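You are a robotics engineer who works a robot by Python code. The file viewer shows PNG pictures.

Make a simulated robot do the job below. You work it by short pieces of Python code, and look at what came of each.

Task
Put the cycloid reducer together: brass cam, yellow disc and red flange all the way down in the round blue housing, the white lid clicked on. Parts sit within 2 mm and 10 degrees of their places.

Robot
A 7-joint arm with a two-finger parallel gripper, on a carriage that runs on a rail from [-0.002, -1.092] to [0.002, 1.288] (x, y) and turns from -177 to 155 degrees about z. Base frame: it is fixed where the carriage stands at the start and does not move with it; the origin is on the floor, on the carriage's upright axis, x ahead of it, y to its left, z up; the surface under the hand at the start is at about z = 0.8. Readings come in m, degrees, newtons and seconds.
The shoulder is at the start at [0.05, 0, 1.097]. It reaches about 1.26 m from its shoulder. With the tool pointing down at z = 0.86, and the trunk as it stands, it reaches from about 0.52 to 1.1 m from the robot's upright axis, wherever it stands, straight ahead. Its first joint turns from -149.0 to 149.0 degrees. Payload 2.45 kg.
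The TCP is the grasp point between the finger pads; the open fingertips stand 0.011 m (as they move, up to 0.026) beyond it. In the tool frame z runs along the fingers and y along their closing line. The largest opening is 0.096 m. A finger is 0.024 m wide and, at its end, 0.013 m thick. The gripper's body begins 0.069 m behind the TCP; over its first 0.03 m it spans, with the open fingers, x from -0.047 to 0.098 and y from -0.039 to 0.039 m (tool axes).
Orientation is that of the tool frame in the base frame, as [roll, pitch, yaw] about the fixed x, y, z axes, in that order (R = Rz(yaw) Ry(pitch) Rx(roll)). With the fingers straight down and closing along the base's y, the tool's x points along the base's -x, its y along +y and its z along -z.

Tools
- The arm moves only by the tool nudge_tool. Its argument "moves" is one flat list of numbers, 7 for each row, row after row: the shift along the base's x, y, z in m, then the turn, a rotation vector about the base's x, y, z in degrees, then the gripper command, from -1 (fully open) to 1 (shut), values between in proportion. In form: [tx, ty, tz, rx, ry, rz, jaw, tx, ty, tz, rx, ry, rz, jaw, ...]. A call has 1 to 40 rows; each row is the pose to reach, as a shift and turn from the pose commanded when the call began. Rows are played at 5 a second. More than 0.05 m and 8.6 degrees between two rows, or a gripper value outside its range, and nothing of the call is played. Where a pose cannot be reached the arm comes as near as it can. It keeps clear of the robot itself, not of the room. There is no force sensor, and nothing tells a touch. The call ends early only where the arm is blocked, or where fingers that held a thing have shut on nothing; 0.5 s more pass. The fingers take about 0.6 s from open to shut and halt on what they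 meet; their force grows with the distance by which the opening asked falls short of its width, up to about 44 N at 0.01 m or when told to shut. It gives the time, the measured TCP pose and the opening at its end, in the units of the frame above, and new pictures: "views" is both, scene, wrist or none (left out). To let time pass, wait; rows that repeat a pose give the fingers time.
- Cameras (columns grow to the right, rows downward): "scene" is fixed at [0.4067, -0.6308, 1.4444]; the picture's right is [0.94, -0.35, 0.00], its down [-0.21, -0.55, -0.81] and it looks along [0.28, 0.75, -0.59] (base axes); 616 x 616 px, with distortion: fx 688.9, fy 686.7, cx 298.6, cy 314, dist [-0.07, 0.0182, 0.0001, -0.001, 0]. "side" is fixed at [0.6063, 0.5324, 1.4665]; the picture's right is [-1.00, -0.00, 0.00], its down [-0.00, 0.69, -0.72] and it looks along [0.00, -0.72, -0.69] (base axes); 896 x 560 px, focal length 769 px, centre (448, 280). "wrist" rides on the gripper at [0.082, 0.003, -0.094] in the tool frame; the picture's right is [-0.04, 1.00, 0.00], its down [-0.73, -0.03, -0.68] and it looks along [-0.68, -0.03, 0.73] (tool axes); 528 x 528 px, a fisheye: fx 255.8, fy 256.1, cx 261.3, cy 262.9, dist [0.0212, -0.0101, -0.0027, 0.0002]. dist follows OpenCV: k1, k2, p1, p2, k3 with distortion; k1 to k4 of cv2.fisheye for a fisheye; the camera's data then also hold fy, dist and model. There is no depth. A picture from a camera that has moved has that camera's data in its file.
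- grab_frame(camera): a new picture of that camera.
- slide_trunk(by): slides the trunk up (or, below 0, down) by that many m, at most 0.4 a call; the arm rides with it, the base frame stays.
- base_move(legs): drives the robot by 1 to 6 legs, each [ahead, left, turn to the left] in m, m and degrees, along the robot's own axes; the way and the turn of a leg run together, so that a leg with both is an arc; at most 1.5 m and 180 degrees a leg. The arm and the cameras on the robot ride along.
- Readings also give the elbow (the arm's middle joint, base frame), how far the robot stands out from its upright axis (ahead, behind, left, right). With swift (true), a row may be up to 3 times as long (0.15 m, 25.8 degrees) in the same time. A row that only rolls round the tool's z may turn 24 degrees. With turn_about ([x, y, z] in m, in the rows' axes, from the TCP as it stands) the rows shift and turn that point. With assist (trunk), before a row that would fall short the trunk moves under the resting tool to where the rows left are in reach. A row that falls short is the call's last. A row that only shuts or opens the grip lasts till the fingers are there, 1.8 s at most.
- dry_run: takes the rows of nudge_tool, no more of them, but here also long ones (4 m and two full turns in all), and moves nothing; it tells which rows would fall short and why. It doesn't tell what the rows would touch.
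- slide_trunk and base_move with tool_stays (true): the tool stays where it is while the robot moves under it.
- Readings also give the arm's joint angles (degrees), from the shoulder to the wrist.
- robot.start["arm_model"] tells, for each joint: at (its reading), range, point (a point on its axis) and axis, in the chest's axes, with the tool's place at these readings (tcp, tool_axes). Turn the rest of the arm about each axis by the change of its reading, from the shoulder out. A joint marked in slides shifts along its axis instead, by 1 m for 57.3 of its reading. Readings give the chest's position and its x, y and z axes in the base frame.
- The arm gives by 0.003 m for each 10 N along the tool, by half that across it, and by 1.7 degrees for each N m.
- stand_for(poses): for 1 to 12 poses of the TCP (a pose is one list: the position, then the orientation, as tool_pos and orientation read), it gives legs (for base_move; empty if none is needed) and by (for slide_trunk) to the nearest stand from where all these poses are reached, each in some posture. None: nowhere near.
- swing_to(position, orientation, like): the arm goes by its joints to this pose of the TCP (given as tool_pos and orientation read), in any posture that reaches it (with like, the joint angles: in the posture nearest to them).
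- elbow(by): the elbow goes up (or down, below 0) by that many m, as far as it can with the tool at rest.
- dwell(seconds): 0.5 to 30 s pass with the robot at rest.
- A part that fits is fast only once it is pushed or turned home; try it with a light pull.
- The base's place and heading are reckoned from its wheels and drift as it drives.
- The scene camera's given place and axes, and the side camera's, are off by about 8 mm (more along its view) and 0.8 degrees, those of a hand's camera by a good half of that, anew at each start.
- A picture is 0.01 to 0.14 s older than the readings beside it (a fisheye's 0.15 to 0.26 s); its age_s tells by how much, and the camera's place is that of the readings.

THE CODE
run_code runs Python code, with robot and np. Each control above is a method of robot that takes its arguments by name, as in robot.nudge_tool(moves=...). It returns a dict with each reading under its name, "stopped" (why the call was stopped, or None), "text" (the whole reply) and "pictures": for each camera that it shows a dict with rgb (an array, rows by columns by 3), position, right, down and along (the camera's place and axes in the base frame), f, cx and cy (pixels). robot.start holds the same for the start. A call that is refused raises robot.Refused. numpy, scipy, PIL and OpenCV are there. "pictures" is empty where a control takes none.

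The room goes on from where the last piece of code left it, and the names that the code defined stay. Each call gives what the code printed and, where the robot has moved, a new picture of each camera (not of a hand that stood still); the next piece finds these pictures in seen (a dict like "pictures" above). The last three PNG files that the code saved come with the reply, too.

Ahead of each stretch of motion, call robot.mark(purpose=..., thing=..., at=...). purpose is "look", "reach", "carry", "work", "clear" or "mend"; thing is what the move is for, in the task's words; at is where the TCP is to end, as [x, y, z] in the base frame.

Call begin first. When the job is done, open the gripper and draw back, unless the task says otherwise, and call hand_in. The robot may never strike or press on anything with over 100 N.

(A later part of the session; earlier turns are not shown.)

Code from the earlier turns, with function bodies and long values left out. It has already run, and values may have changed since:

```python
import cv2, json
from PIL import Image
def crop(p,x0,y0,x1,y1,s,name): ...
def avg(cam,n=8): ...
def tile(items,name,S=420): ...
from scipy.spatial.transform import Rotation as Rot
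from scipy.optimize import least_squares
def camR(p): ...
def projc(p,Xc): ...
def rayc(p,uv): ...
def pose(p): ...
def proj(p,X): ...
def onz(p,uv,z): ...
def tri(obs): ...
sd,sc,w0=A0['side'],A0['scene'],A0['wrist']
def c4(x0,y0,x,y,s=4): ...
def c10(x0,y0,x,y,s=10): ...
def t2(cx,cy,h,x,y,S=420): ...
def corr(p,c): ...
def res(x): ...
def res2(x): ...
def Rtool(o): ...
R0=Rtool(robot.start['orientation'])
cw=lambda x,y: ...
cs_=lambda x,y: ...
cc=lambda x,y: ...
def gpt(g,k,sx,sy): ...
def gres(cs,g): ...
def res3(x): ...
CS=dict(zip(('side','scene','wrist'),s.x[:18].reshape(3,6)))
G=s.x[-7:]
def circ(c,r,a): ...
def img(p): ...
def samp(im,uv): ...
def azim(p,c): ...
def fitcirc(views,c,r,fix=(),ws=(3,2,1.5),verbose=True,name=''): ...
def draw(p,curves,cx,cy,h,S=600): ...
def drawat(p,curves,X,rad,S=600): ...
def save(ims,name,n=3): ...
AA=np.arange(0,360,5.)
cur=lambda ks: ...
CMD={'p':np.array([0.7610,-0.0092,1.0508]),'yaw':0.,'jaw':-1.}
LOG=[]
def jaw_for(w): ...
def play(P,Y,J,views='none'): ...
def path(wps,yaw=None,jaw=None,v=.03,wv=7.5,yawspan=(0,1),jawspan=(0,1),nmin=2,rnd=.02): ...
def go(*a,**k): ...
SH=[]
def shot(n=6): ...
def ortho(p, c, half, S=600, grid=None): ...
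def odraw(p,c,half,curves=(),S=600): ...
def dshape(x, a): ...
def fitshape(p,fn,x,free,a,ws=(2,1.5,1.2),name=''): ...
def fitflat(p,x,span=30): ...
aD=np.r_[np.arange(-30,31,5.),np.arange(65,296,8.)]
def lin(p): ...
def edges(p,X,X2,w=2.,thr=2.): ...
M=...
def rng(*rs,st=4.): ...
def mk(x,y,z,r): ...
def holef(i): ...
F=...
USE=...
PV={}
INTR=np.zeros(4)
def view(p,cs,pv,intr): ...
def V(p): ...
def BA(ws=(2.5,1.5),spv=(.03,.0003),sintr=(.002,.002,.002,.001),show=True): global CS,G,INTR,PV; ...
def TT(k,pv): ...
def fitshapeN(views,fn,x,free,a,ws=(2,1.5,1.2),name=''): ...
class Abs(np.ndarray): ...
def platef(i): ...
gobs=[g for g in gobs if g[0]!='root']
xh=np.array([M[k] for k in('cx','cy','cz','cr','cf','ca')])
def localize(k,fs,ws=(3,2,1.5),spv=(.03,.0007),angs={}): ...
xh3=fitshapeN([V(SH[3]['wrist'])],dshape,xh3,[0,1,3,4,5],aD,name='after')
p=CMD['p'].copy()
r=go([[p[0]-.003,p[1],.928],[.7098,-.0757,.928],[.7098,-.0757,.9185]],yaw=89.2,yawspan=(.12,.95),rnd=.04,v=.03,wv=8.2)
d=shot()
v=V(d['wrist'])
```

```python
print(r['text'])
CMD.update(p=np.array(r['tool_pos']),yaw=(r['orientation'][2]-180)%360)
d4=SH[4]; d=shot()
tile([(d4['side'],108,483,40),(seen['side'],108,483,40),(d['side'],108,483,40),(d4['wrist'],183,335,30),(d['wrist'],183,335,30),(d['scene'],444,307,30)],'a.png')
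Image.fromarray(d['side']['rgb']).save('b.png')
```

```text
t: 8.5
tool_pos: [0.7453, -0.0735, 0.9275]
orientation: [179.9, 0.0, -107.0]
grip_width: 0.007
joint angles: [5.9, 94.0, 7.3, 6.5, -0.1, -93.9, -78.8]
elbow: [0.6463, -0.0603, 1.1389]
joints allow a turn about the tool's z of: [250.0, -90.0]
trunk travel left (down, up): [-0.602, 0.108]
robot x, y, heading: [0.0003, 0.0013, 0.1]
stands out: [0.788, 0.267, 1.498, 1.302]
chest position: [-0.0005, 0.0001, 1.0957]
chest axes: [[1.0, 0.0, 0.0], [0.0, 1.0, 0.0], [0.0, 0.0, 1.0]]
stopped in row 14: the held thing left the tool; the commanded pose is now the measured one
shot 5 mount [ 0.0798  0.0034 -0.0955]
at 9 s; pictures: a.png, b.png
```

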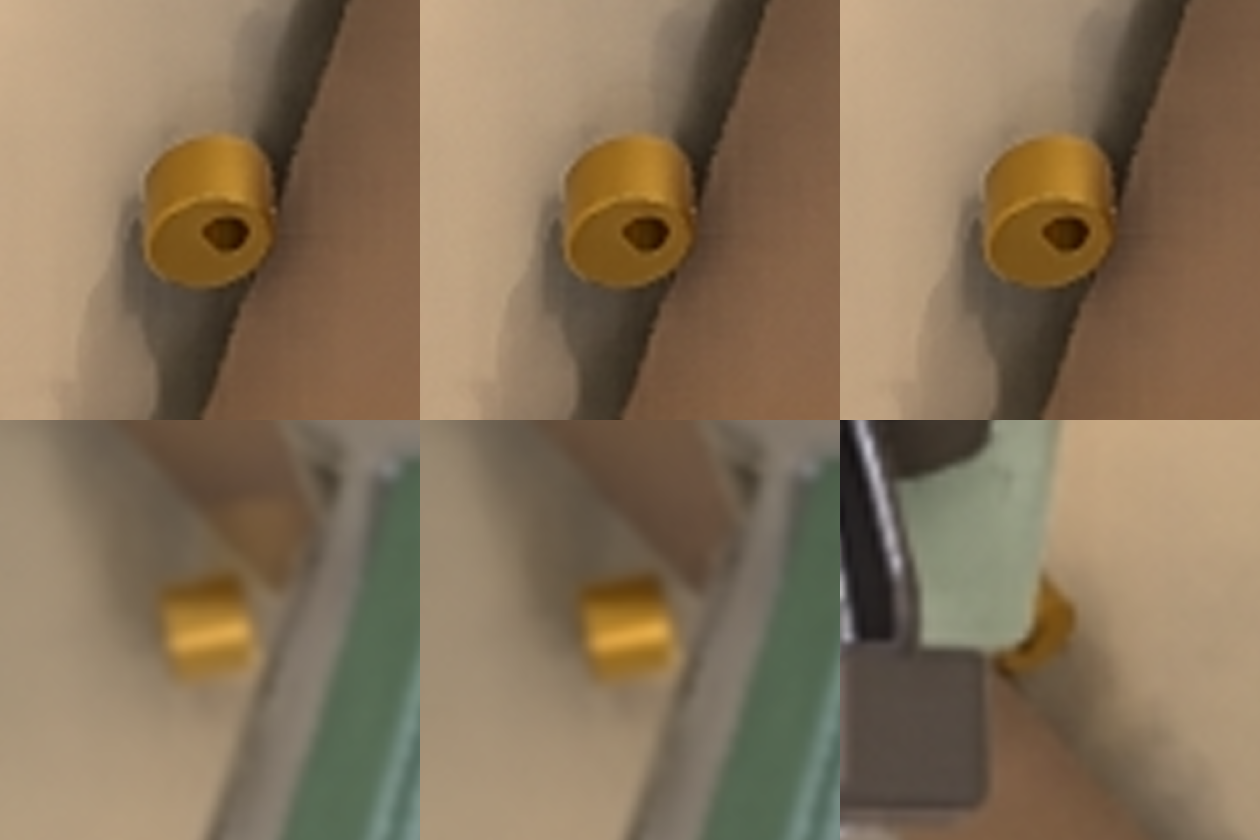

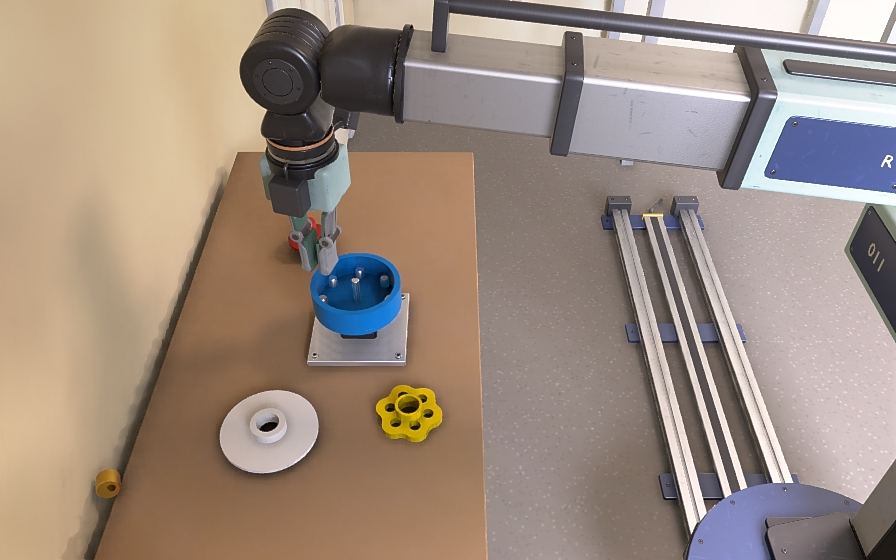

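```python
localize(5,['rimi','di','fp','shaft'],ws=(4,3,1.5),spv=(.3,.002))
w5=V(SH[5]['wrist']); s5=V(SH[5]['side']); c5=V(SH[5]['scene'])
X,e=tri([(s5,t2(108,483,40,208,211)),(w5,t2(183,335,30,627,628))]); print('cam',X,e)
ZT=.7977
# bench edge
for v,nm in ((s5,'side'),(c5,'scene'),(V(SH[3]['wrist']),'w3'),(V(SH[1]['wrist']),'w1')):
    ys=np.arange(-.3,.2,.04); Xe=np.c_[np.full(len(ys),.925),ys,np.full(len(ys),ZT)]
    e_,n,ok=edges(v,Xe,Xe+[0,.001,0],8,thr=.5); print(nm,np.round(onz(v,e_[ok],ZT)[:,0],4))
def toolframe(k):
    v=V(SH[k]['wrist']); v0=V(w0); Rm=R0.T@v0['R']; tm=R0.T@(v0['C']-TT(0,PV)); Rt=v['R']@Rm.T; return Rt,v['C']-Rt@tm
def toolcam(p):
    v0=V(w0); q=V(p); q['R']=R0.T@v0['R']; q['C']=R0.T@(v0['C']-TT(0,PV)); return q
def onplane(p,uv,ax,val):
    R,Cc=pose(p); d=rayc(p,uv)@R.T; return Cc+d*((val-Cc[ax])/d[:,ax])[:,None]
print('cam in tool',toolcam(w0)['C'])
crop(SH[3]['wrist'],190,190,340,340,8,'a.png'); crop(SH[5]['wrist'],190,190,340,340,8,'b.png'); crop(SH[5]['side'],60,430,180,560,9,'c.png')
```

```text
pv 5 [0.167 0.05  0.109] [-1.26  0.45  0.21] n 168 med 0.11
cam [0.9439 0.1325 0.8004] [array([-3.5, -2.1]), array([ 2.2, -1.1])]
side [0.9283 0.928  0.9282 0.9287 0.9276 0.9284 0.9283 0.9285 0.9279 0.9282 0.9281 0.932  0.9284]
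scene [0.9331 0.9324 0.934  0.9336 0.9334 0.9389 0.9354 0.9355 0.9275 0.9253 0.9101]
w3 [0.926  0.9261 0.9266 0.9265 0.927  0.9272 0.9232 0.9281 0.9275 0.928  0.9282 0.9283]
w1 [0.9272 0.9279 0.9277 0.9256 0.9182 0.9283 0.9278 0.9284 0.9304 0.9256 0.928  0.929  0.9287]
cam in tool [ 0.0741  0.0022 -0.0756]
at 9 s; pictures: a.png, b.png, c.png
```

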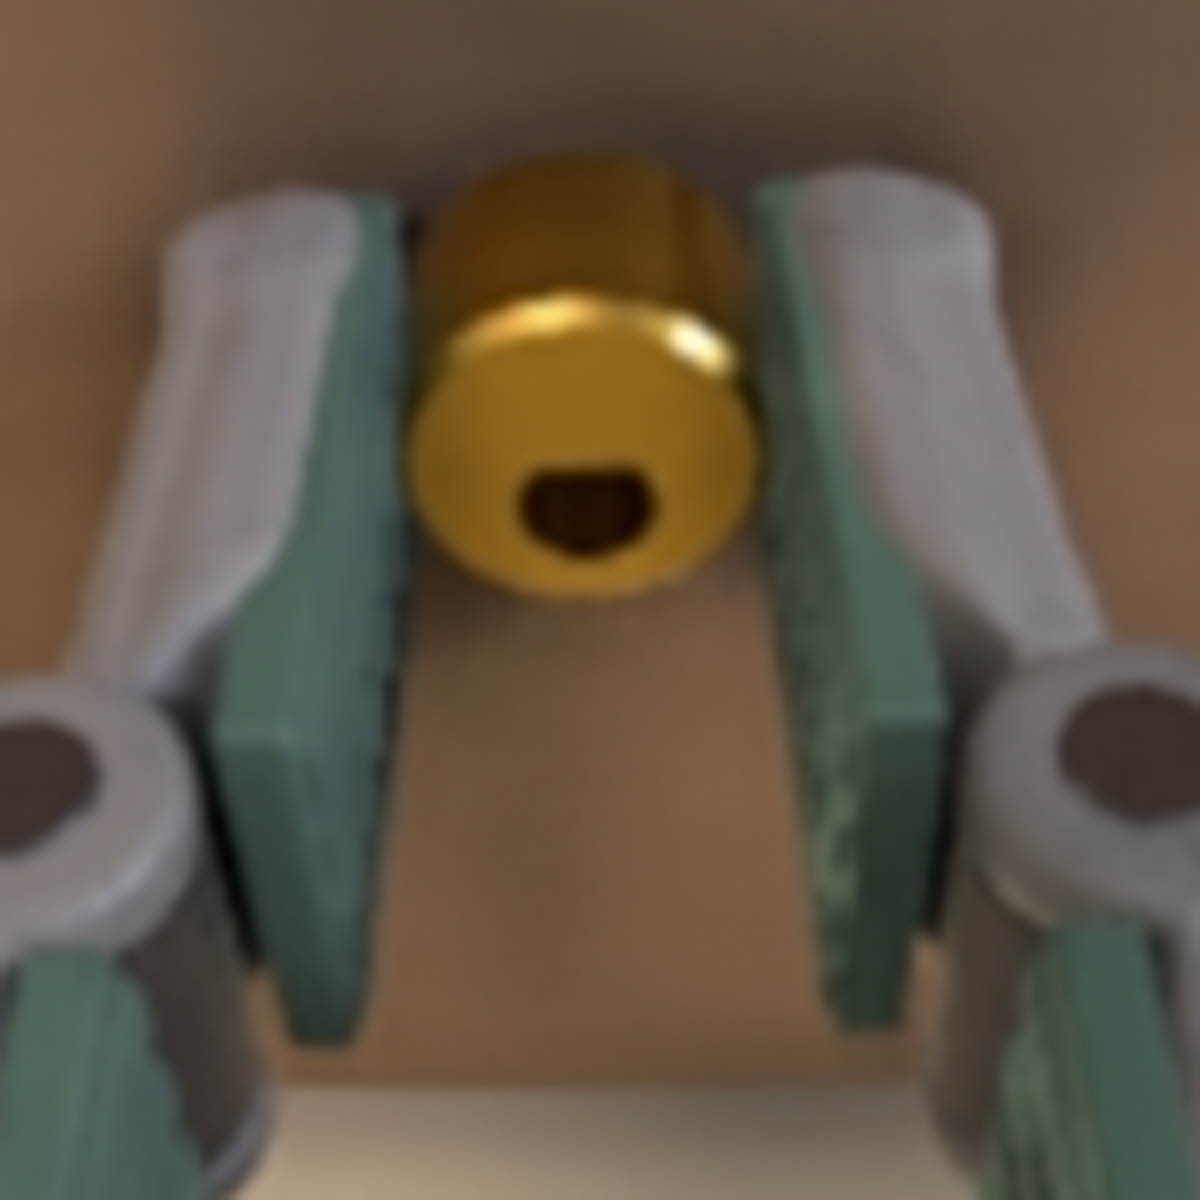

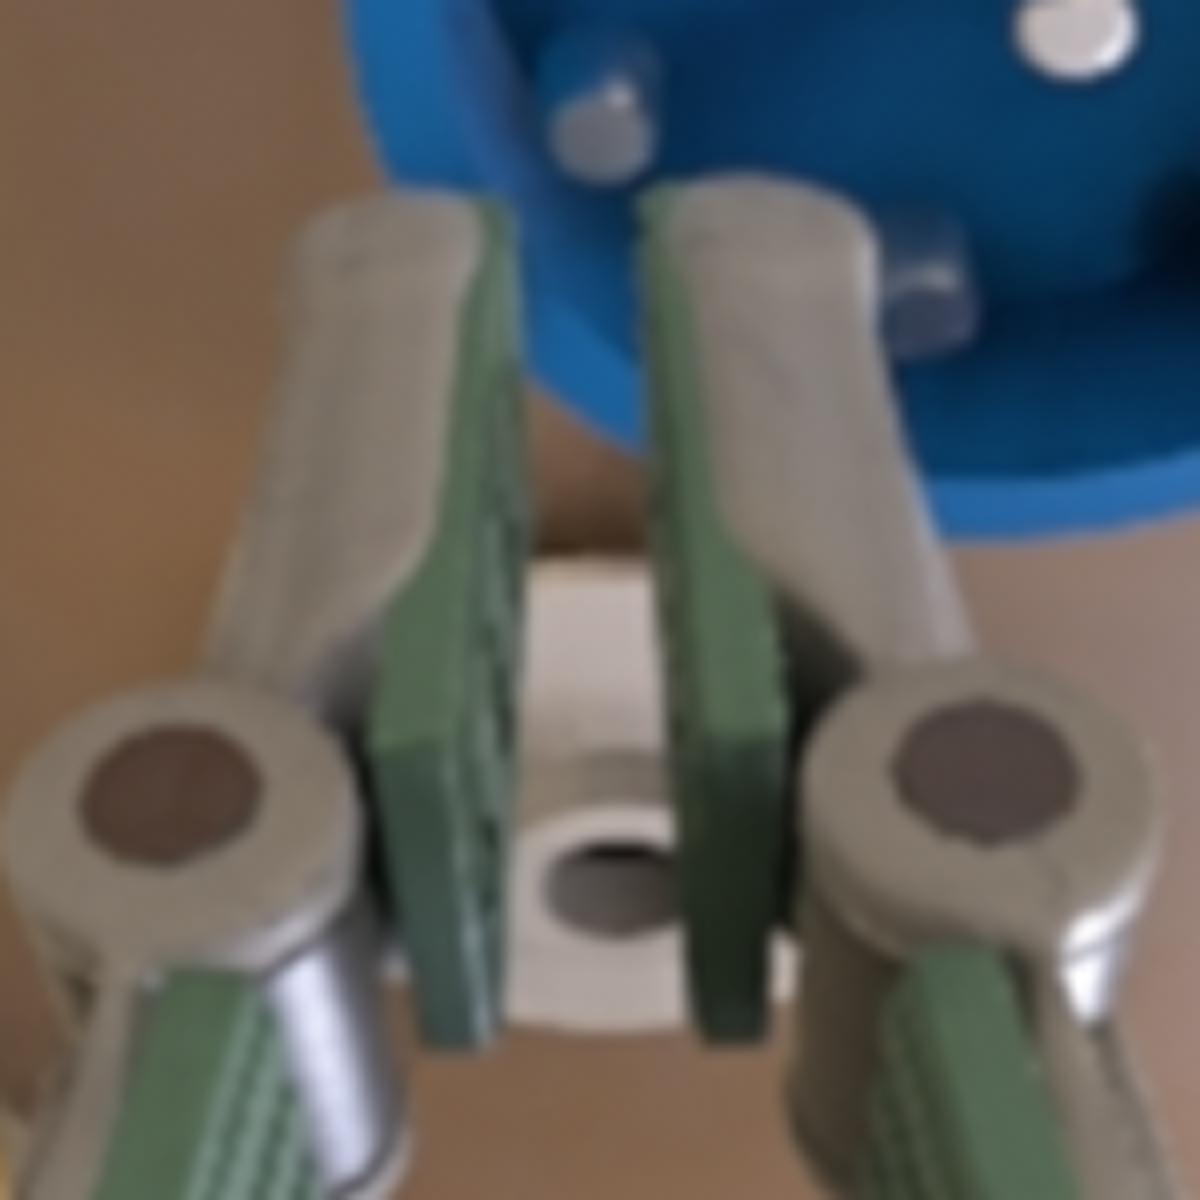

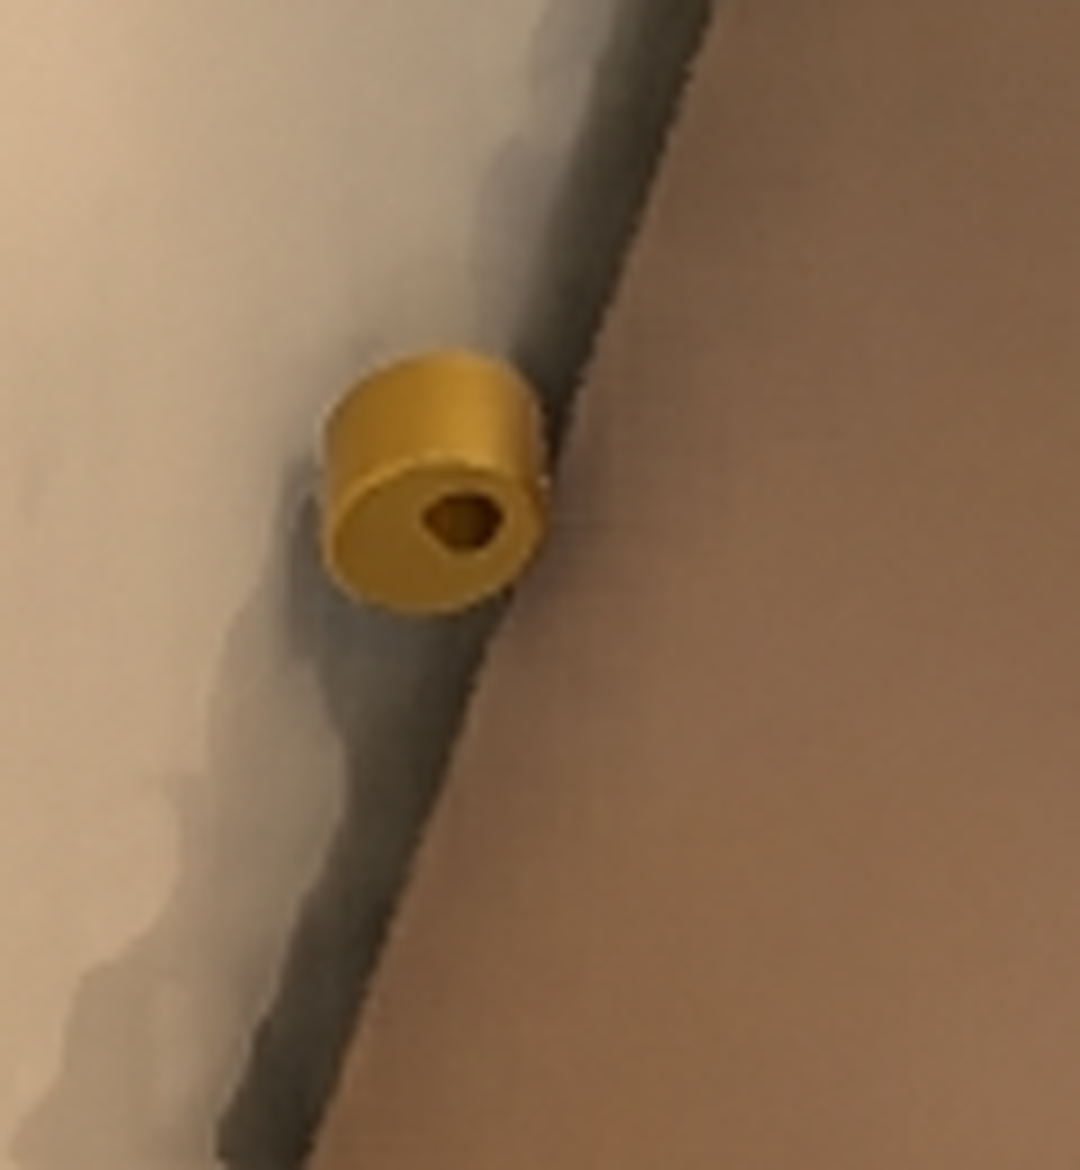

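```python
robot.mark(purpose='mend',thing='brass cam',at=[float(v) for v in CMD['p']])
def dwell(s=.5):
    r=robot.dwell(seconds=s); LOG.append((dict(CMD),r)); print('dwell',r['tool_pos'],r['orientation'],r['grip_width'],r['t']); return r
dwell(1.)
d=shot()
tile([(SH[5]['side'],108,483,40),(d['side'],108,483,40),(d['scene'],444,307,30),(SH[5]['wrist'],183,335,30),(d['wrist'],183,335,30),(SH[5]['scene'],444,307,30)],'a.png')
tc=toolcam(SH[3]['wrist'])
for nm,xy in (('Ltip',(393,197)),('Rtip',(757,183)),('Lroot',(288,740)),('Rroot',(872,720))): print(nm,onplane(tc,c10(190,190,*xy,8),0,.0119))
for nm,xy in (('Ltip',(508,200)),('Rtip',(640,192)),('Lroot',(443,740)),('Rroot',(706,735))): print(nm,onplane(tc,c10(190,190,*xy,8),0,.0119))
```

```text
dwell [0.7454, -0.0736, 0.9275] [-179.9, -0.1, -107.2] 0.007 9.7
shot 6 mount [ 0.0798  0.0029 -0.0954]
Ltip [[ 0.0119 -0.0107  0.0266]]
Rtip [[0.0119 0.0105 0.0266]]
Lroot [[ 0.0119 -0.0124 -0.0166]]
Rroot [[ 0.0119  0.0123 -0.0165]]
Ltip [[ 0.0119 -0.0039  0.0257]]
Rtip [[0.0119 0.0037 0.026 ]]
Lroot [[ 0.0119 -0.0058 -0.0168]]
Rroot [[ 0.0119  0.0052 -0.017 ]]
at 10 s; pictures: scene, wrist, side, a.png
```

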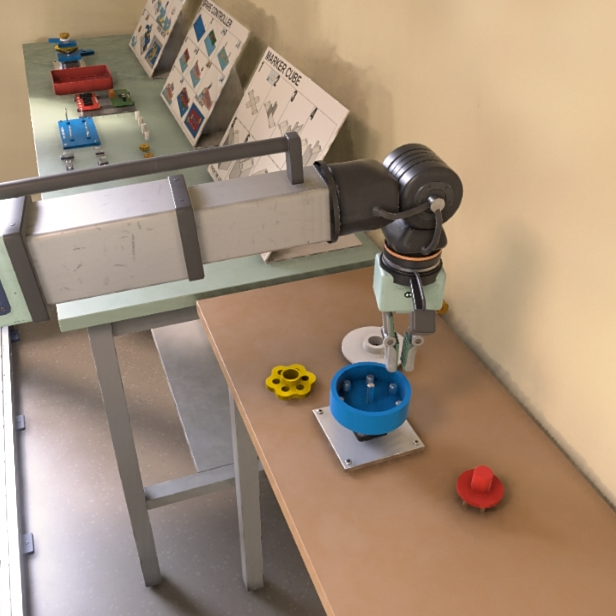

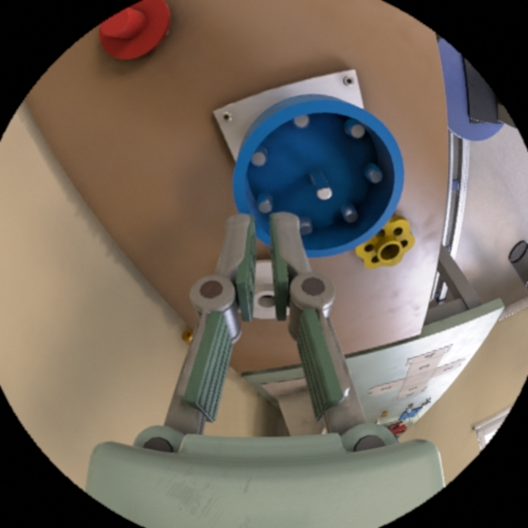

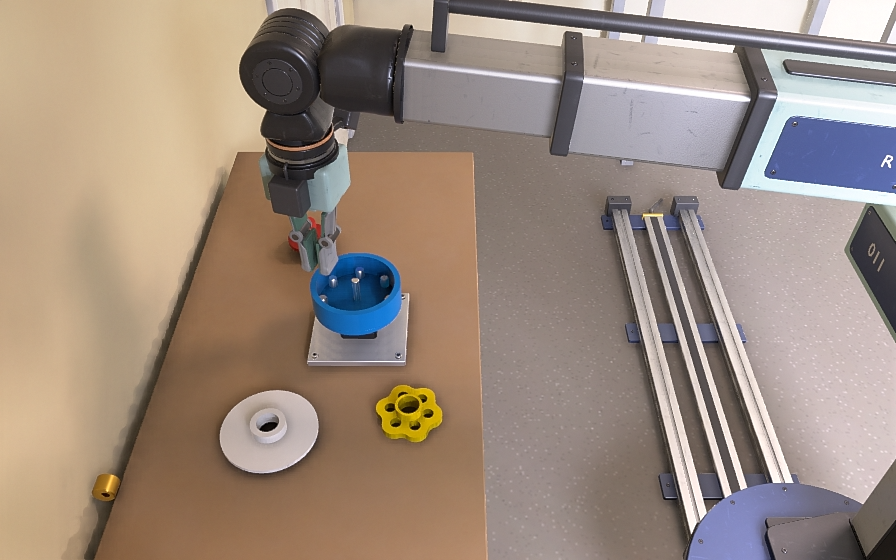

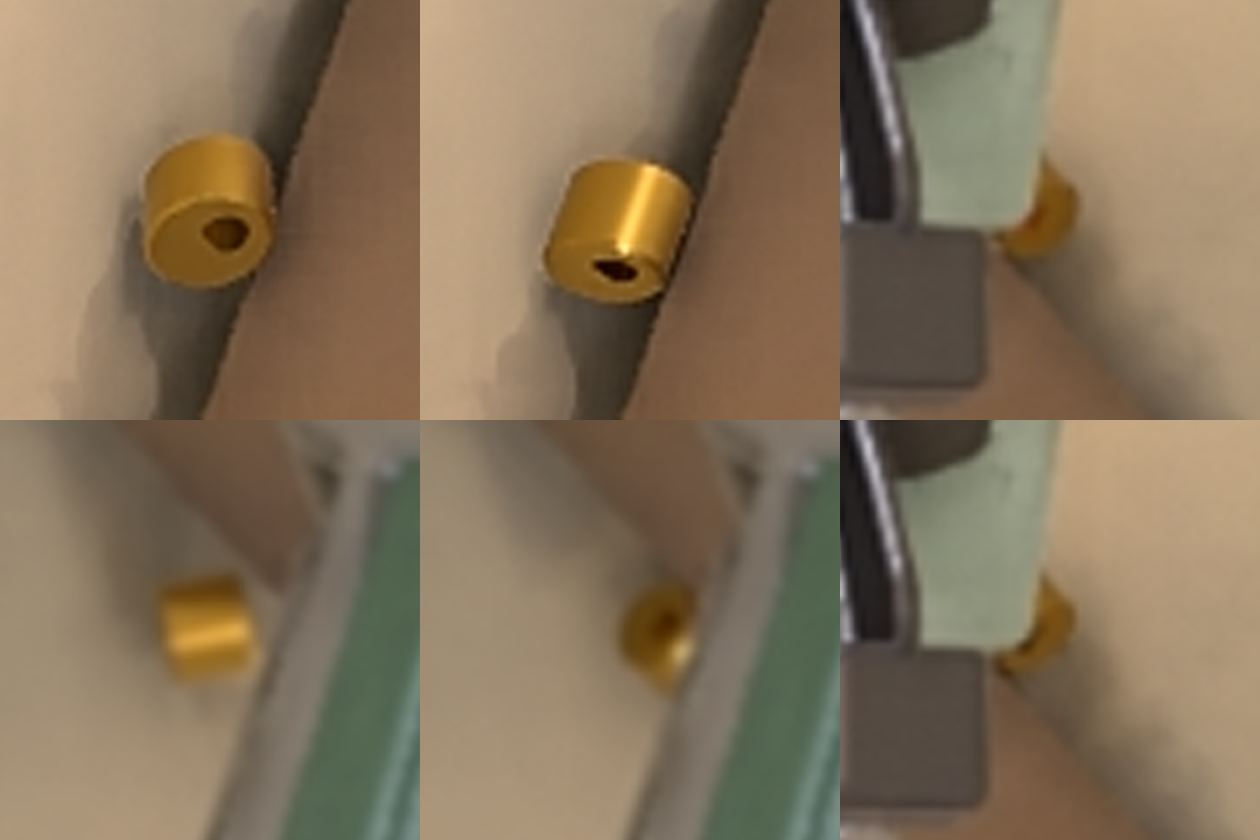

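```python
dwell(2.); da=shot(); dwell(.7); db=shot()
tile([(SH[6]['side'],108,483,40),(da['side'],108,483,40),(db['side'],108,483,40),(SH[6]['wrist'],183,335,30),(db['wrist'],183,335,30),(db['scene'],444,307,30)],'a.png')
```

```text
dwell [0.7454, -0.0736, 0.9275] [-179.9, -0.1, -107.2] 0.007 11.7
shot 7 mount [ 0.0798  0.0029 -0.0954]
dwell [0.7454, -0.0736, 0.9275] [-179.9, -0.1, -107.2] 0.007 12.4
shot 8 mount [ 0.0798  0.0029 -0.0954]
at 12 s; pictures: scene, wrist, side, a.png
```

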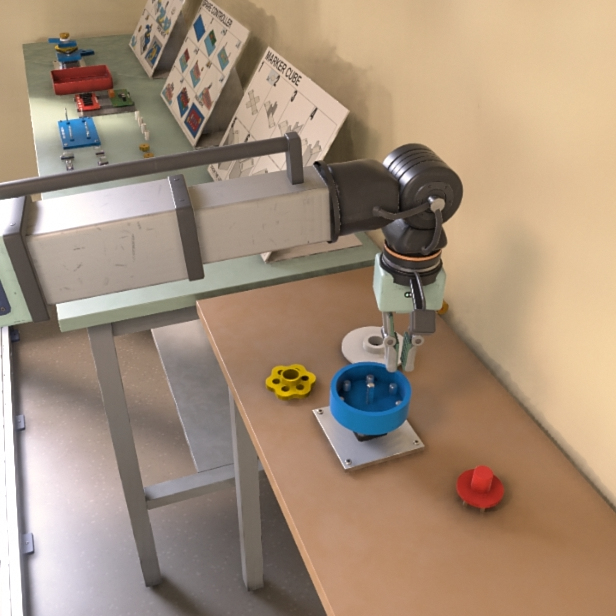

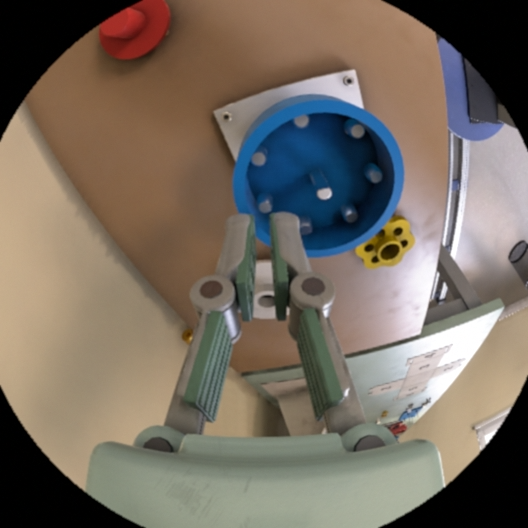

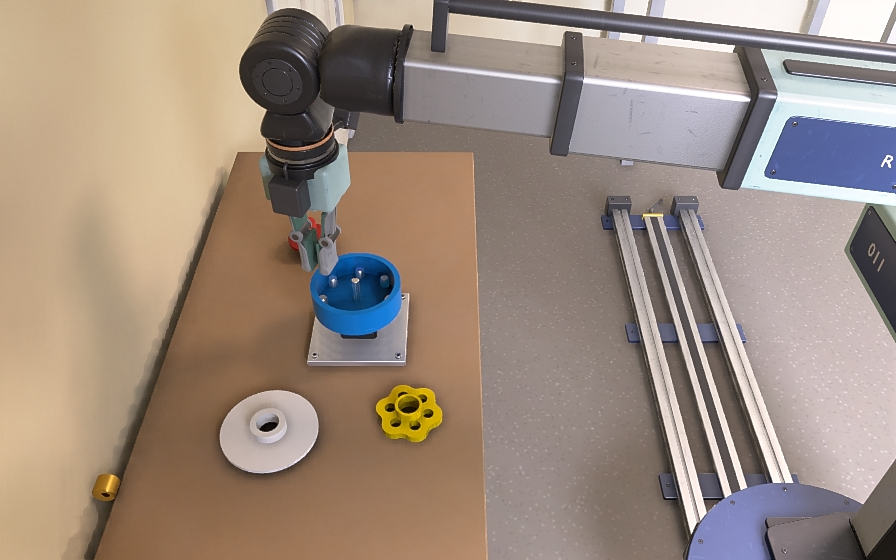

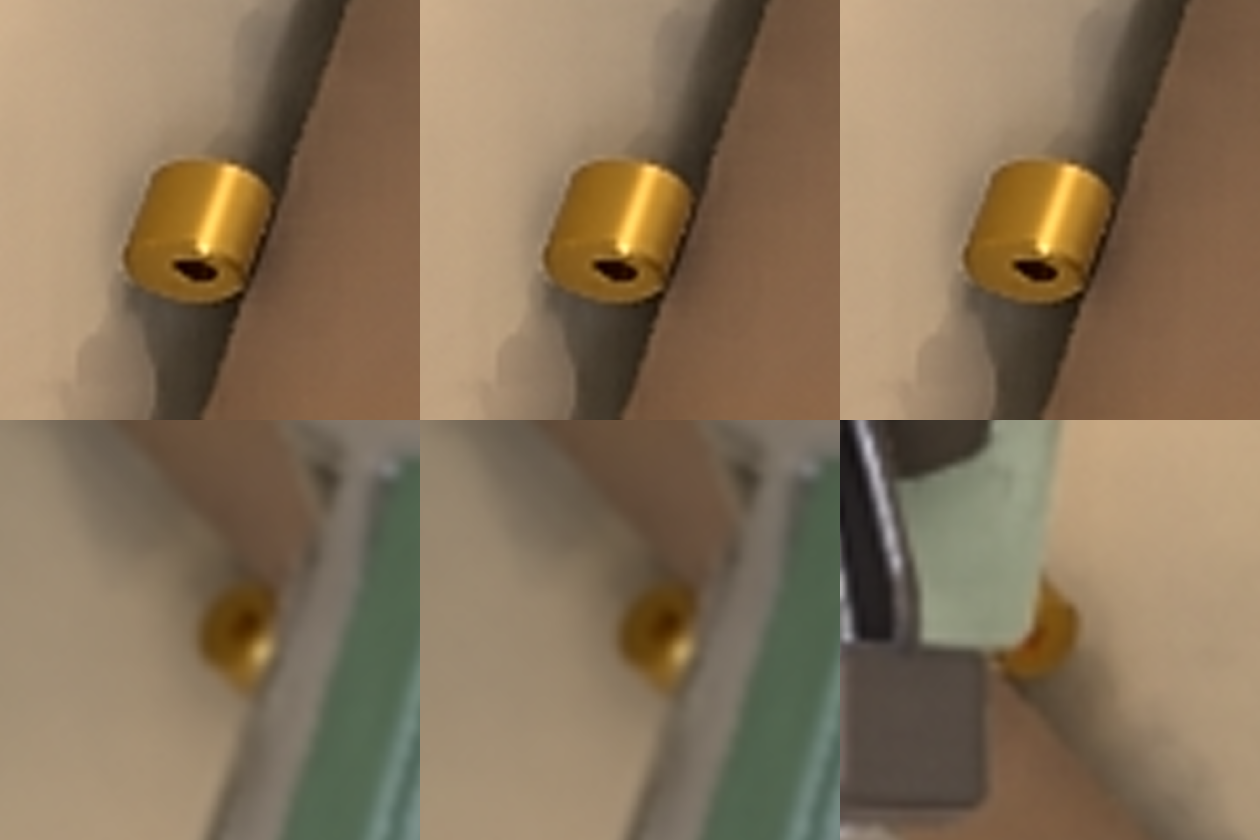

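```python
PV[8]=PV[5].copy()
F['rimi8']=(F['rimi'][0],np.r_[np.arange(-180,30,4.),np.arange(85,180,4.)].view(Abs))
F['rimo8']=(F['rimo'][0],np.r_[np.arange(-180,-140,3.),np.arange(80,180,3.)].view(Abs))
F['pl-y']=(platef(3),np.arange(-50,51,4.).view(Abs))
USE.append((SH[8]['wrist'],['rimi8','rimo8','di','fp','shaft','pl-y']))
BA(spv=(.05,.0005)); G[3]=-.032
def cyl(x):
    # x: centre(3), axis azimuth, elevation (deg), roll of the hole
    az,el=np.radians(x[3:5]); u=np.array([np.cos(el)*np.cos(az),np.cos(el)*np.sin(az),np.sin(el)]); s=np.array([-np.sin(az),np.cos(az),0]); t=np.cross(u,s); return np.array(x[:3]),u,s,t
def camcurves(x,roll=0):
    c,u,s,t=cyl(x); a=np.radians(AA)[:,None]; ring=np.cos(a)*s+np.sin(a)*t
    hd=np.cos(np.radians(roll))*t+np.sin(np.radians(roll))*s; D=dshape([0,0,0,.0042,.0031,180],AA)
    hole=(D[:,:1]+.0035)*hd+D[:,1:2]*np.cross(u,hd)
    return [c+u*.008+.011*ring,c+u*.009+.010*ring,c-u*.009+.011*ring,c+u*.009+hole,c-u*.009+hole]
def hullpts(p,X,n=60):
    uv=proj(p,X); a=np.radians(np.arange(n)*360/n); N=np.c_[np.cos(a),np.sin(a)]; i=(uv@N.T).argmax(0); return uv[i],N
def brassmask(p,c,rad=.025,S=8):
    u=proj(p,c)[0]; h=int(rad*p['f']/np.linalg.norm(pose(p)[1]-c)*1.2); x0,y0=int(u[0])-h,int(u[1])-h
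    im=cv2.resize(img(p)[y0:y0+2*h,x0:x0+2*h],None,fx=S,fy=S,interpolation=cv2.INTER_CUBIC)
    m=(im[...,2]/(im[...,0]+1)<.45)&(im[...,0]>60); n,l,st,_=cv2.connectedComponentsWithStats(m.astype(np.uint8)); m=l==1+st[1:,4].argmax()
    yy,xx=np.nonzero(m); return np.c_[x0+(xx+.5)/S-.5,y0+(yy+.5)/S-.5]
NN=np.c_[np.cos(np.radians(AA)),np.sin(np.radians(AA))]
def fitcam(views,x,prior=None):
    H=[(brassmask(p,np.array(x[:3]))@NN.T).max(0) for p in views]
    def f(y):
        X=np.vstack(camcurves(y)[:3]); r=[(proj(p,X)@NN.T).max(0)-h+y[5+i] for i,(p,h) in enumerate(zip(views,H))]
        return np.concatenate(r+[y[5:]*2]+([prior(y)] if prior else []))
    s=least_squares(f,np.r_[x,np.zeros(len(views))],x_scale=np.r_[.001,.001,.001,3,3,[1]*len(views)],loss='soft_l1',f_scale=.4); print('cam',s.x,np.median(abs(s.fun))); return s.x[:5]
s8=V(SH[8]['side']); c0=onz(s8,t2(108,483,40,1038,231),.804)[0]; print(c0)
xc=fitcam([s8],[*c0,90,-15],lambda y:[(y[2]-.804)/.0005])
save([drawat(V(SH[8][c]),camcurves(xc,30),xc[:3],.03,460) for c in('side','scene','wrist')],'a.png')
```

```text
side [ 0.03  0.1  -0.03] [-0.85  8.62 -6.47]
scene [ 0.35 -0.17 -0.47] [-0.09  0.87 -7.45]
wrist [0.19 0.06 0.21] [-1.29 -8.57 19.91]
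G [ 1.1816e+01  4.8098e+01  1.0838e+01 -3.0863e+08  1.2296e+01  6.1206e+01 -3.4858e+01] intr [-0.0004  0.0006  0.0007 -0.0005] cost 157.35014071193606
pv 0 [-0.034 -0.029  0.005] [-0.26 -0.11 -0.43]
pv 1 [ 0.014 -0.01  -0.004] [ 0.33 -0.06 -0.19]
pv 2 [-0.016  0.005 -0.024] [0.58 0.13 0.39]
pv 8 [-0.021  0.045  0.022] [-0.65 -0.    0.26]
{'hx': 710.27, 'hy': -72.76, 'rimz': 874.97, 'ro': 50.02, 'ri': 43.5, 'flz': 853.0, 'shz': 878.81, 'shr': 3.84, 'shf': 2.63, 'sha': -90.54, 'lx': 791.37, 'ly': 74.41, 'lz': 807.16, 'lr': 49.9, 'lhz': 818.02, 'lhr': 17.95, 'lir': 11.71, 'dx': 648.49, 'dy': 49.34, 'dhz': 815.06, 'dhr': 14.1, 'dir': 11.39, 'dz': 805.06, 'dR': 20.47, 'dr': 5.89, 'da': -10.31, 'fx': 787.59, 'fy': -217.69, 'fz': 843.13, 'fr': 10.34, 'fpz': 818.0, 'fpr': 27.18, 'cx': 840.25, 'cy': -63.48, 'cz': 815.02, 'cr': 4.24, 'cf': 3.04, 'ca': 184.23, 'px': 709.0, 'py': -72.2, 'pz': 803.98, 'ph': 54.9, 'pa': -0.25}
[('si0', 'rimo', 118, 0.09), ('si0', 'rimi', 89, 0.13), ('si0', 'lid', 48, 0.08), ('si0', 'lidh', 36, 0.11), ('si0', 'lidi', 36, 0.08), ('si0', 'di', 35, 0.07), ('si0', 'ft', 16, 0.17), ('si0', 'fp', 18, 0.08), ('si0', 'hole0', 12, 0.09), ('si0', 'hole1', 12, 0.04), ('si0', 'hole2', 12, 0.12), ('si0', 'hole3', 12, 0.05), ('si0', 'chole', 42, 0.08), ('sc0', 'rimo', 117, 0.12), ('sc0', 'rimi', 89, 0.08), ('sc0', 'lid', 48, 0.07), ('sc0', 'lidh', 33, 0.1), ('sc0', 'lidi', 36, 0.08), ('sc0', 'di', 35, 0.07), ('sc0', 'ft', 16, 0.35), ('sc0', 'fp', 17, 0.24), ('sc0', 'hole3', 12, 0.07), ('sc0', 'hole4', 12, 0.1), ('sc0', 'hole5', 12, 0.12), ('sc0', 'hole0', 11, 0.11), ('sc0', 'chole', 42, 0.06), ('wr0', 'rimo', 104, 0.08), ('wr0', 'rimi', 90, 0.08), ('wr0', 'lid', 48, 0.07), ('wr0', 'lidh', 35, 0.08), ('wr0', 'lidi', 34, 0.09), ('wr0', 'di', 36, 0.07), ('wr0', 'ft', 16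, 0.17), ('wr0', 'fp', 18, 0.14), ('wr0', 'hole0', 10, 0.06), ('wr0', 'hole1', 12, 0.08), ('wr0', 'hole2', 10, 0.13), ('wr0', 'hole3', 11, 0.06), ('wr0', 'hole4', 12, 0.09), ('wr0', 'hole5', 10, 0.08), ('wr0', 'chole', 42, 0.11), ('wr0', 'pl+y', 21, 0.35), ('wr0', 'pl-x', 13, 0.13), ('wr0', 'pl+xe', 8, 0.16), ('wr1', 'rimo', 77, 0.08), ('wr1', 'rimi', 57, 0.08), ('wr1', 'lid', 48, 0.07), ('wr1', 'lidh', 34, 0.07), ('wr1', 'lidi', 36, 0.06), ('wr1', 'ft', 16, 0.1), ('wr1', 'fp', 18, 0.05), ('wr1', 'shaft', 42, 0.11), ('wr1', 'chole', 42, 0.06), ('wr2', 'chole', 42, 0.09), ('wr2', 'pl+x', 26, 0.09), ('wr2', 'pl+ye', 11, 0.06), ('wr2', 'pl-ye', 7, 0.06), ('wr2', 'lid', 19, 0.07), ('wr2', 'lidi', 20, 0.08), ('wr8', 'rimi8', 74, 0.1), ('wr8', 'rimo8', 48, 0.08), ('wr8', 'di', 36, 0.04), ('wr8', 'fp', 9, 0.13), ('wr8', 'shaft', 42, 0.19), ('wr8', 'pl-y', 26, 0.26)]
[-0.2 -0.1  0.3 -0.2 -0.2  0.1 -0.3 -0.2  0.1  0.2 -0.1 -0.4 -0.1 -0.6 -0.2 -0.1  0.3 -1.  -0.6 -0.3 -0.2 -0.5 -0.1  0.   0.2 -0.1]
[0.9388 0.1414 0.804 ]
cam [ 0.9379  0.1418  0.804  91.0598 -0.0921  0.1919] 0.20783980545954606
at 12 s; pictures: a.png
```

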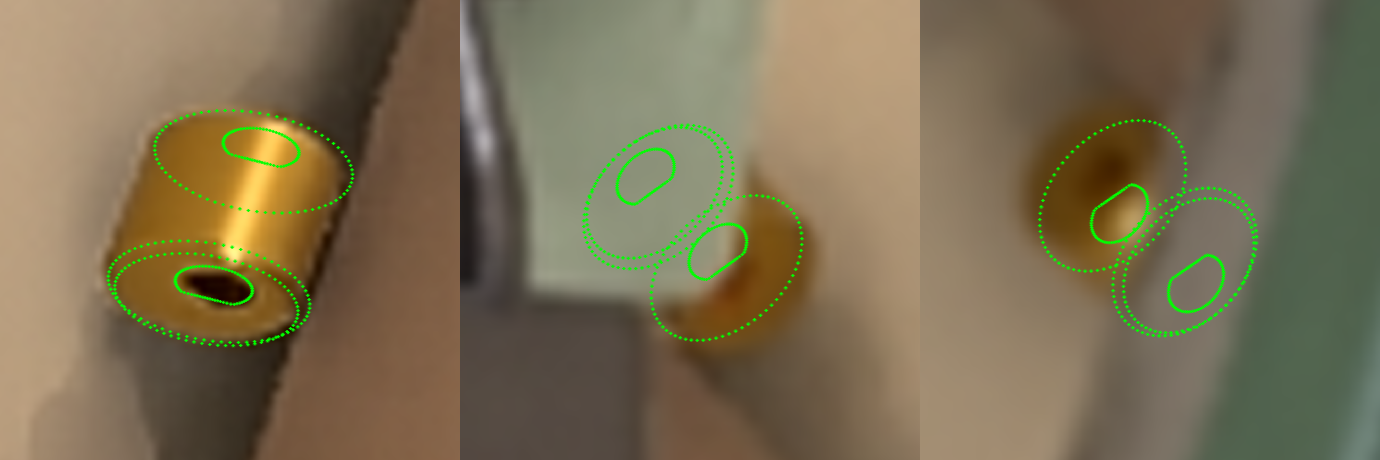

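```python
from scipy.spatial.transform import Slerp
ZT=.797; XW=.949
def Rz(a): return Rot.from_euler('z',a,degrees=True).as_matrix()
def Ry(a): return Rot.from_euler('y',a,degrees=True).as_matrix()
def Rx(a): return Rot.from_euler('x',a,degrees=True).as_matrix()
CMD={'p':np.array([.7453,-.0735,.9275]),'R':Rz(72.9)@R0,'jaw':jaw_for(.008)}
def play(P,Rs,J,dry=False):
    rows=[]
    for p,R,j in zip(P,Rs,J): rows+= [*(np.array(p)-CMD['p']),*np.degrees(Rot.from_matrix(R@CMD['R'].T).as_rotvec()),j]
    rows=[float(v) for v in rows]
    if dry: print(robot.dry_run(moves=rows)['text']); return
    r=robot.nudge_tool(moves=rows,views='none')
    CMD.update(p=np.array(P[-1],float),R=np.array(Rs[-1]),jaw=float(J[-1]))
    print('rows',len(P),'cmd',CMD['p'],'got',r['tool_pos'],r['orientation'],'w',r['grip_width'],'stopped',r['stopped'],'t',r['t'],'\n err mm',np.round((np.array(r['tool_pos'])-CMD['p'])*1000,1),'deg',np.round(np.degrees(Rot.from_matrix(Rtool(r['orientation'])@CMD['R'].T).as_rotvec()),2))
    if r['stopped'] and 'measured' in r['stopped']: CMD.update(p=np.array(r['tool_pos']),R=Rtool(r['orientation']))
    LOG.append((dict(CMD),r)); return r
def path(wps,R=None,jaw=None,v=.03,wv=7.5,rspan=(0,1),jawspan=(0,1),nmin=2,rnd=.02,pivot=(0,0,0)):
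    # wps are places of the pivot (a point in the tool frame)
    pivot=np.array(pivot,float); W=np.array([CMD['p']+CMD['R']@pivot]+[np.array(w,float) for w in wps]); dense=[W[0]]
    for i in range(1,len(W)-1):
        a,b,c=W[i-1:i+2]; la,lc=np.linalg.norm(a-b),np.linalg.norm(c-b); d=min(rnd,la/2,lc/2)
        p0=b+(a-b)*d/la;p2=b+(c-b)*d/lc
        dense+=[(1-t)**2*p0+2*t*(1-t)*b+t*t*p2 for t in np.linspace(0,1,9)]
    dense=np.array(dense+[W[-1]]); s=np.r_[0,np.cumsum(np.linalg.norm(np.diff(dense,axis=0),axis=1)+1e-12)]; L=s[-1]
    R=CMD['R'] if R is None else R; jaw=CMD['jaw'] if jaw is None else jaw; rv=Rot.from_matrix(R@CMD['R'].T).as_rotvec()
    n=int(max(nmin,np.ceil(1.34*L/v),np.ceil(1.34*np.degrees(np.linalg.norm(rv))/wv/(rspan[1]-rspan[0]))))
    t=np.arange(1,n+1)/n; a=.25; k=1/(1-a)
    u=np.where(t<a,k*t*t/(2*a),np.where(t>1-a,1-k*(1-t)**2/(2*a),k*(t-a/2)))
    P=np.stack([np.interp(u*L,s,dense[:,i]) for i in range(3)],1)
    f=lambda sp:np.clip((u-sp[0])/(sp[1]-sp[0]),0,1)
    Rs=np.array([Rot.from_rotvec(rv*q).as_matrix()@CMD['R'] for q in f(rspan)])
    return P-Rs@pivot,Rs,CMD['jaw']+(jaw-CMD['jaw'])*f(jawspan)
def handpts(j):
    g=.024*(1-j); H=[]
    def box(xs,ys,zs): H.extend([(x,y,z) for x in np.linspace(*xs,3) for y in np.linspace(*ys,3) for z in np.linspace(*zs,4)])
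    for s in(-1,1): box((-.012,.012),(s*g,s*(g+.013)),(-.02,.026)); box((-.013,.013),(s*g,s*(g+.021)),(-.069,-.012))
    box((-.03,.03),(-.039,.039),(-.13,-.069)); box((-.047,-.03),(-.025,.025),(-.13,-.069)); box((.07,.098),(-.02,.025),(-.1,-.069)); box((.07,.118),(-.02,.025),(-.13,-.095)); box((-.055,.055),(-.055,.055),(-.27,-.16))
    return np.array(H)
def clear(P,Rs,J,hz=.88):
    X=np.vstack([p+handpts(j)@R.T for p,R,j in zip(P,Rs,J)])
    dc=lambda x,y,r,z:np.maximum(np.hypot(X[:,0]-x,X[:,1]-y)-r,X[:,2]-z).min()
    o=dict(wall=XW-X[:,0].max(),bench=X[:,2].min()-ZT,housing=dc(M['hx'],M['hy'],.05,hz),flange=dc(M['fx'],M['fy'],.028,.844),lid=min(dc(M['lx'],M['ly'],.05,.808),dc(M['lx'],M['ly'],.018,.819)),disc=dc(M['dx'],M['dy'],.037,.816))
    print({k:round(float(v)*1000,1) for k,v in o.items()}); return min(o.values())
Rg=Ry(-28)@R0; tip=np.array([.9371,.1412,.8038]); Tg=tip-Rg[:,2]*.026; pre=Tg-Rg[:,2]*.03
pl=path([[.86,.125,.925],pre],R=Rg,jaw=jaw_for(.038),rspan=(0,.85),rnd=.04,v=.035)
assert clear(*pl)>.008; clear([Tg],[Rg],[jaw_for(.038)]); play(*pl,dry=True)
robot.mark(purpose='mend',thing='brass cam',at=[float(v) for v in Tg])
r=play(*pl); dwell(); d=shot()
save([drawat(V(d[c]),camcurves(xc,30),xc[:3],.035,460) for c in('side','scene','wrist')],'a.png')
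```

```text
{'wall': 15.4, 'bench': 27.7, 'housing': 19.3, 'flange': 100.3, 'lid': 49.2, 'disc': 86.2}
{'wall': 1.3, 'bench': 1.2, 'housing': 125.2, 'flange': 275.9, 'lid': 31.0, 'disc': 95.4}
every row is in reach
rows 17 cmd [0.9108 0.1412 0.8532] got [0.9117, 0.1421, 0.8551] [-179.9, 27.8, -180.0] w 0.037 stopped None t 16.2 
 err mm [0.9 0.9 1.9] deg [-0.09  0.2  -0.05]
dwell [0.9116, 0.142, 0.8551] [-179.9, 27.7, -180.0] 0.037 16.7
shot 9 mount [ 0.0823  0.0036 -0.0943]
at 17 s; pictures: scene, wrist, side, a.png
```

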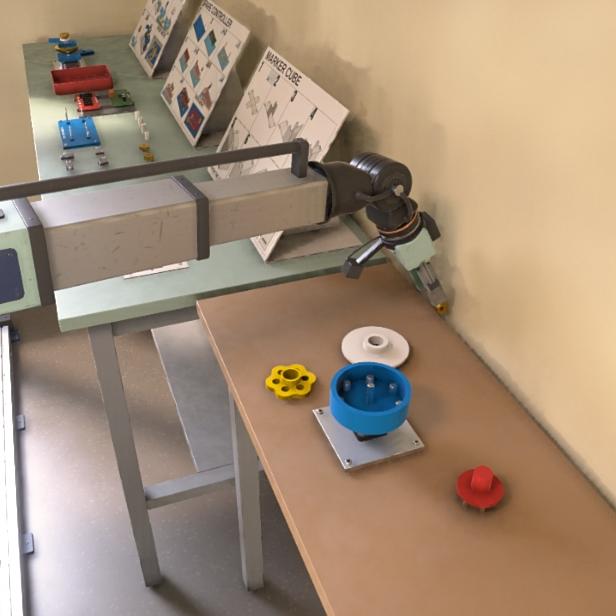

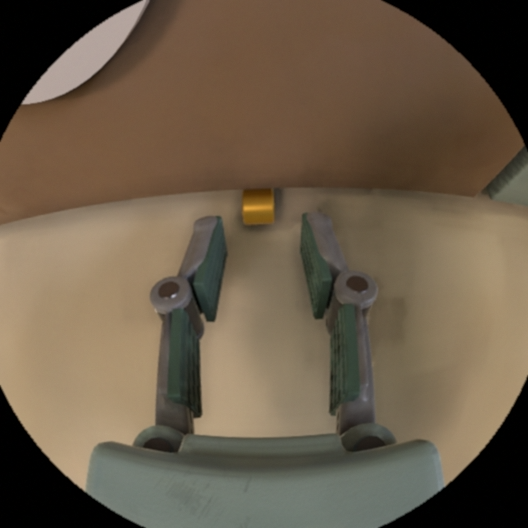

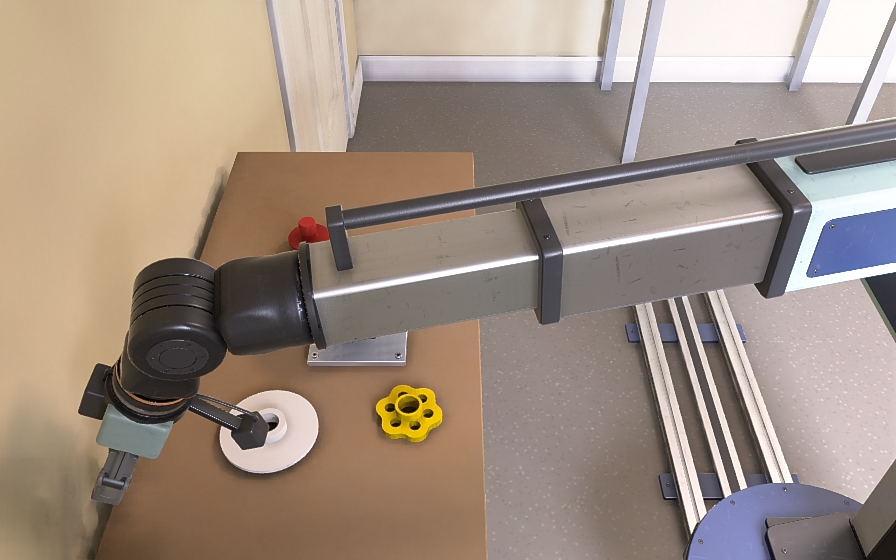

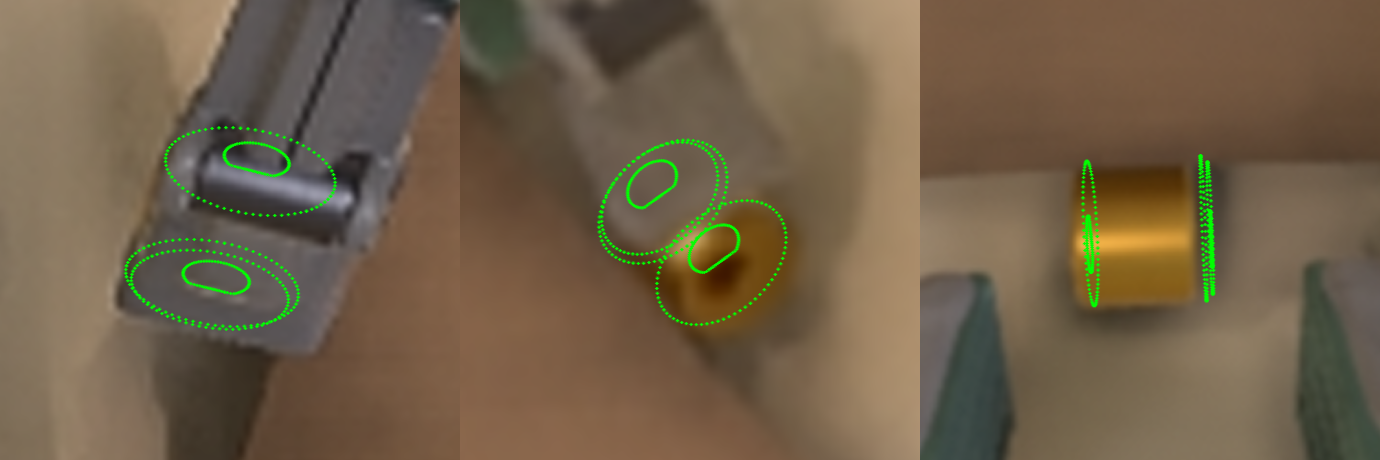

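```python
w9=V(SH[9]['wrist']); s8=V(SH[8]['side'])
xc=fitcam([s8,w9],xc)
ys=np.r_[np.arange(.02,.11,.01),np.arange(.18,.25,.01)]; Xe=np.c_[np.full(len(ys),.9287),ys,np.full(len(ys),ZT)]
e_,n,ok=edges(w9,Xe,Xe+[0,.001,0],5,thr=.5); print(np.round(onz(w9,e_[ok],ZT)[:,0],4))
ys=np.arange(-.3,.12,.04); Xe=np.c_[np.full(len(ys),.9287),ys,np.full(len(ys),ZT)]
e_,n,ok=edges(s8,Xe,Xe+[0,.001,0],5,thr=.5); print(np.round(onz(s8,e_[ok],ZT)[:,0],4))
Rt,Tt=toolframe(9); print(Tt,Tt-CMD['p'],np.degrees(Rot.from_matrix(Rt@CMD['R'].T).as_rotvec()))
for k in (1,2,3,8): print(k,toolframe(k)[1]-SH[k]['T'],toolframe(k)[1]-SH[k]['cmd']['p'])
save([drawat(v,camcurves(xc,30),xc[:3],.03,460) for v in(s8,V(SH[9]['scene']),w9)]+[draw(w9,[F['lid'][0](M,AA)],90,60,80,460)],'a.png',2)
```

```text
cam [ 0.9393  0.1398  0.8034 95.7398  4.4015  0.1528 -1.4176] 0.4912331722293402
[0.9313 0.9312 0.9316 0.9314 0.9315 0.9313 0.9312 0.9314 0.9312 0.9311 0.9314 0.9313 0.9306 0.9304 0.9306 0.9301 0.9305]
[0.9296 0.9288 0.929  0.9288 0.9288 0.929  0.9294 0.929  0.929  0.9294 0.9289]
[0.9111 0.142  0.8536] [0.0003 0.0008 0.0004] [-0.1862  0.1533  0.0597]
1 [ 0.0002  0.0011 -0.0013] [ 0.0006 -0.0008 -0.0016]
2 [-0.      0.0006 -0.0002] [ 0.0004  0.0004 -0.    ]
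3 [-0.0007  0.0004 -0.0006] [-0.0001  0.0002 -0.0004]
8 [0.0006 0.0008 0.0001] [0.0007 0.0007 0.0001]
at 17 s; pictures: a.png
```

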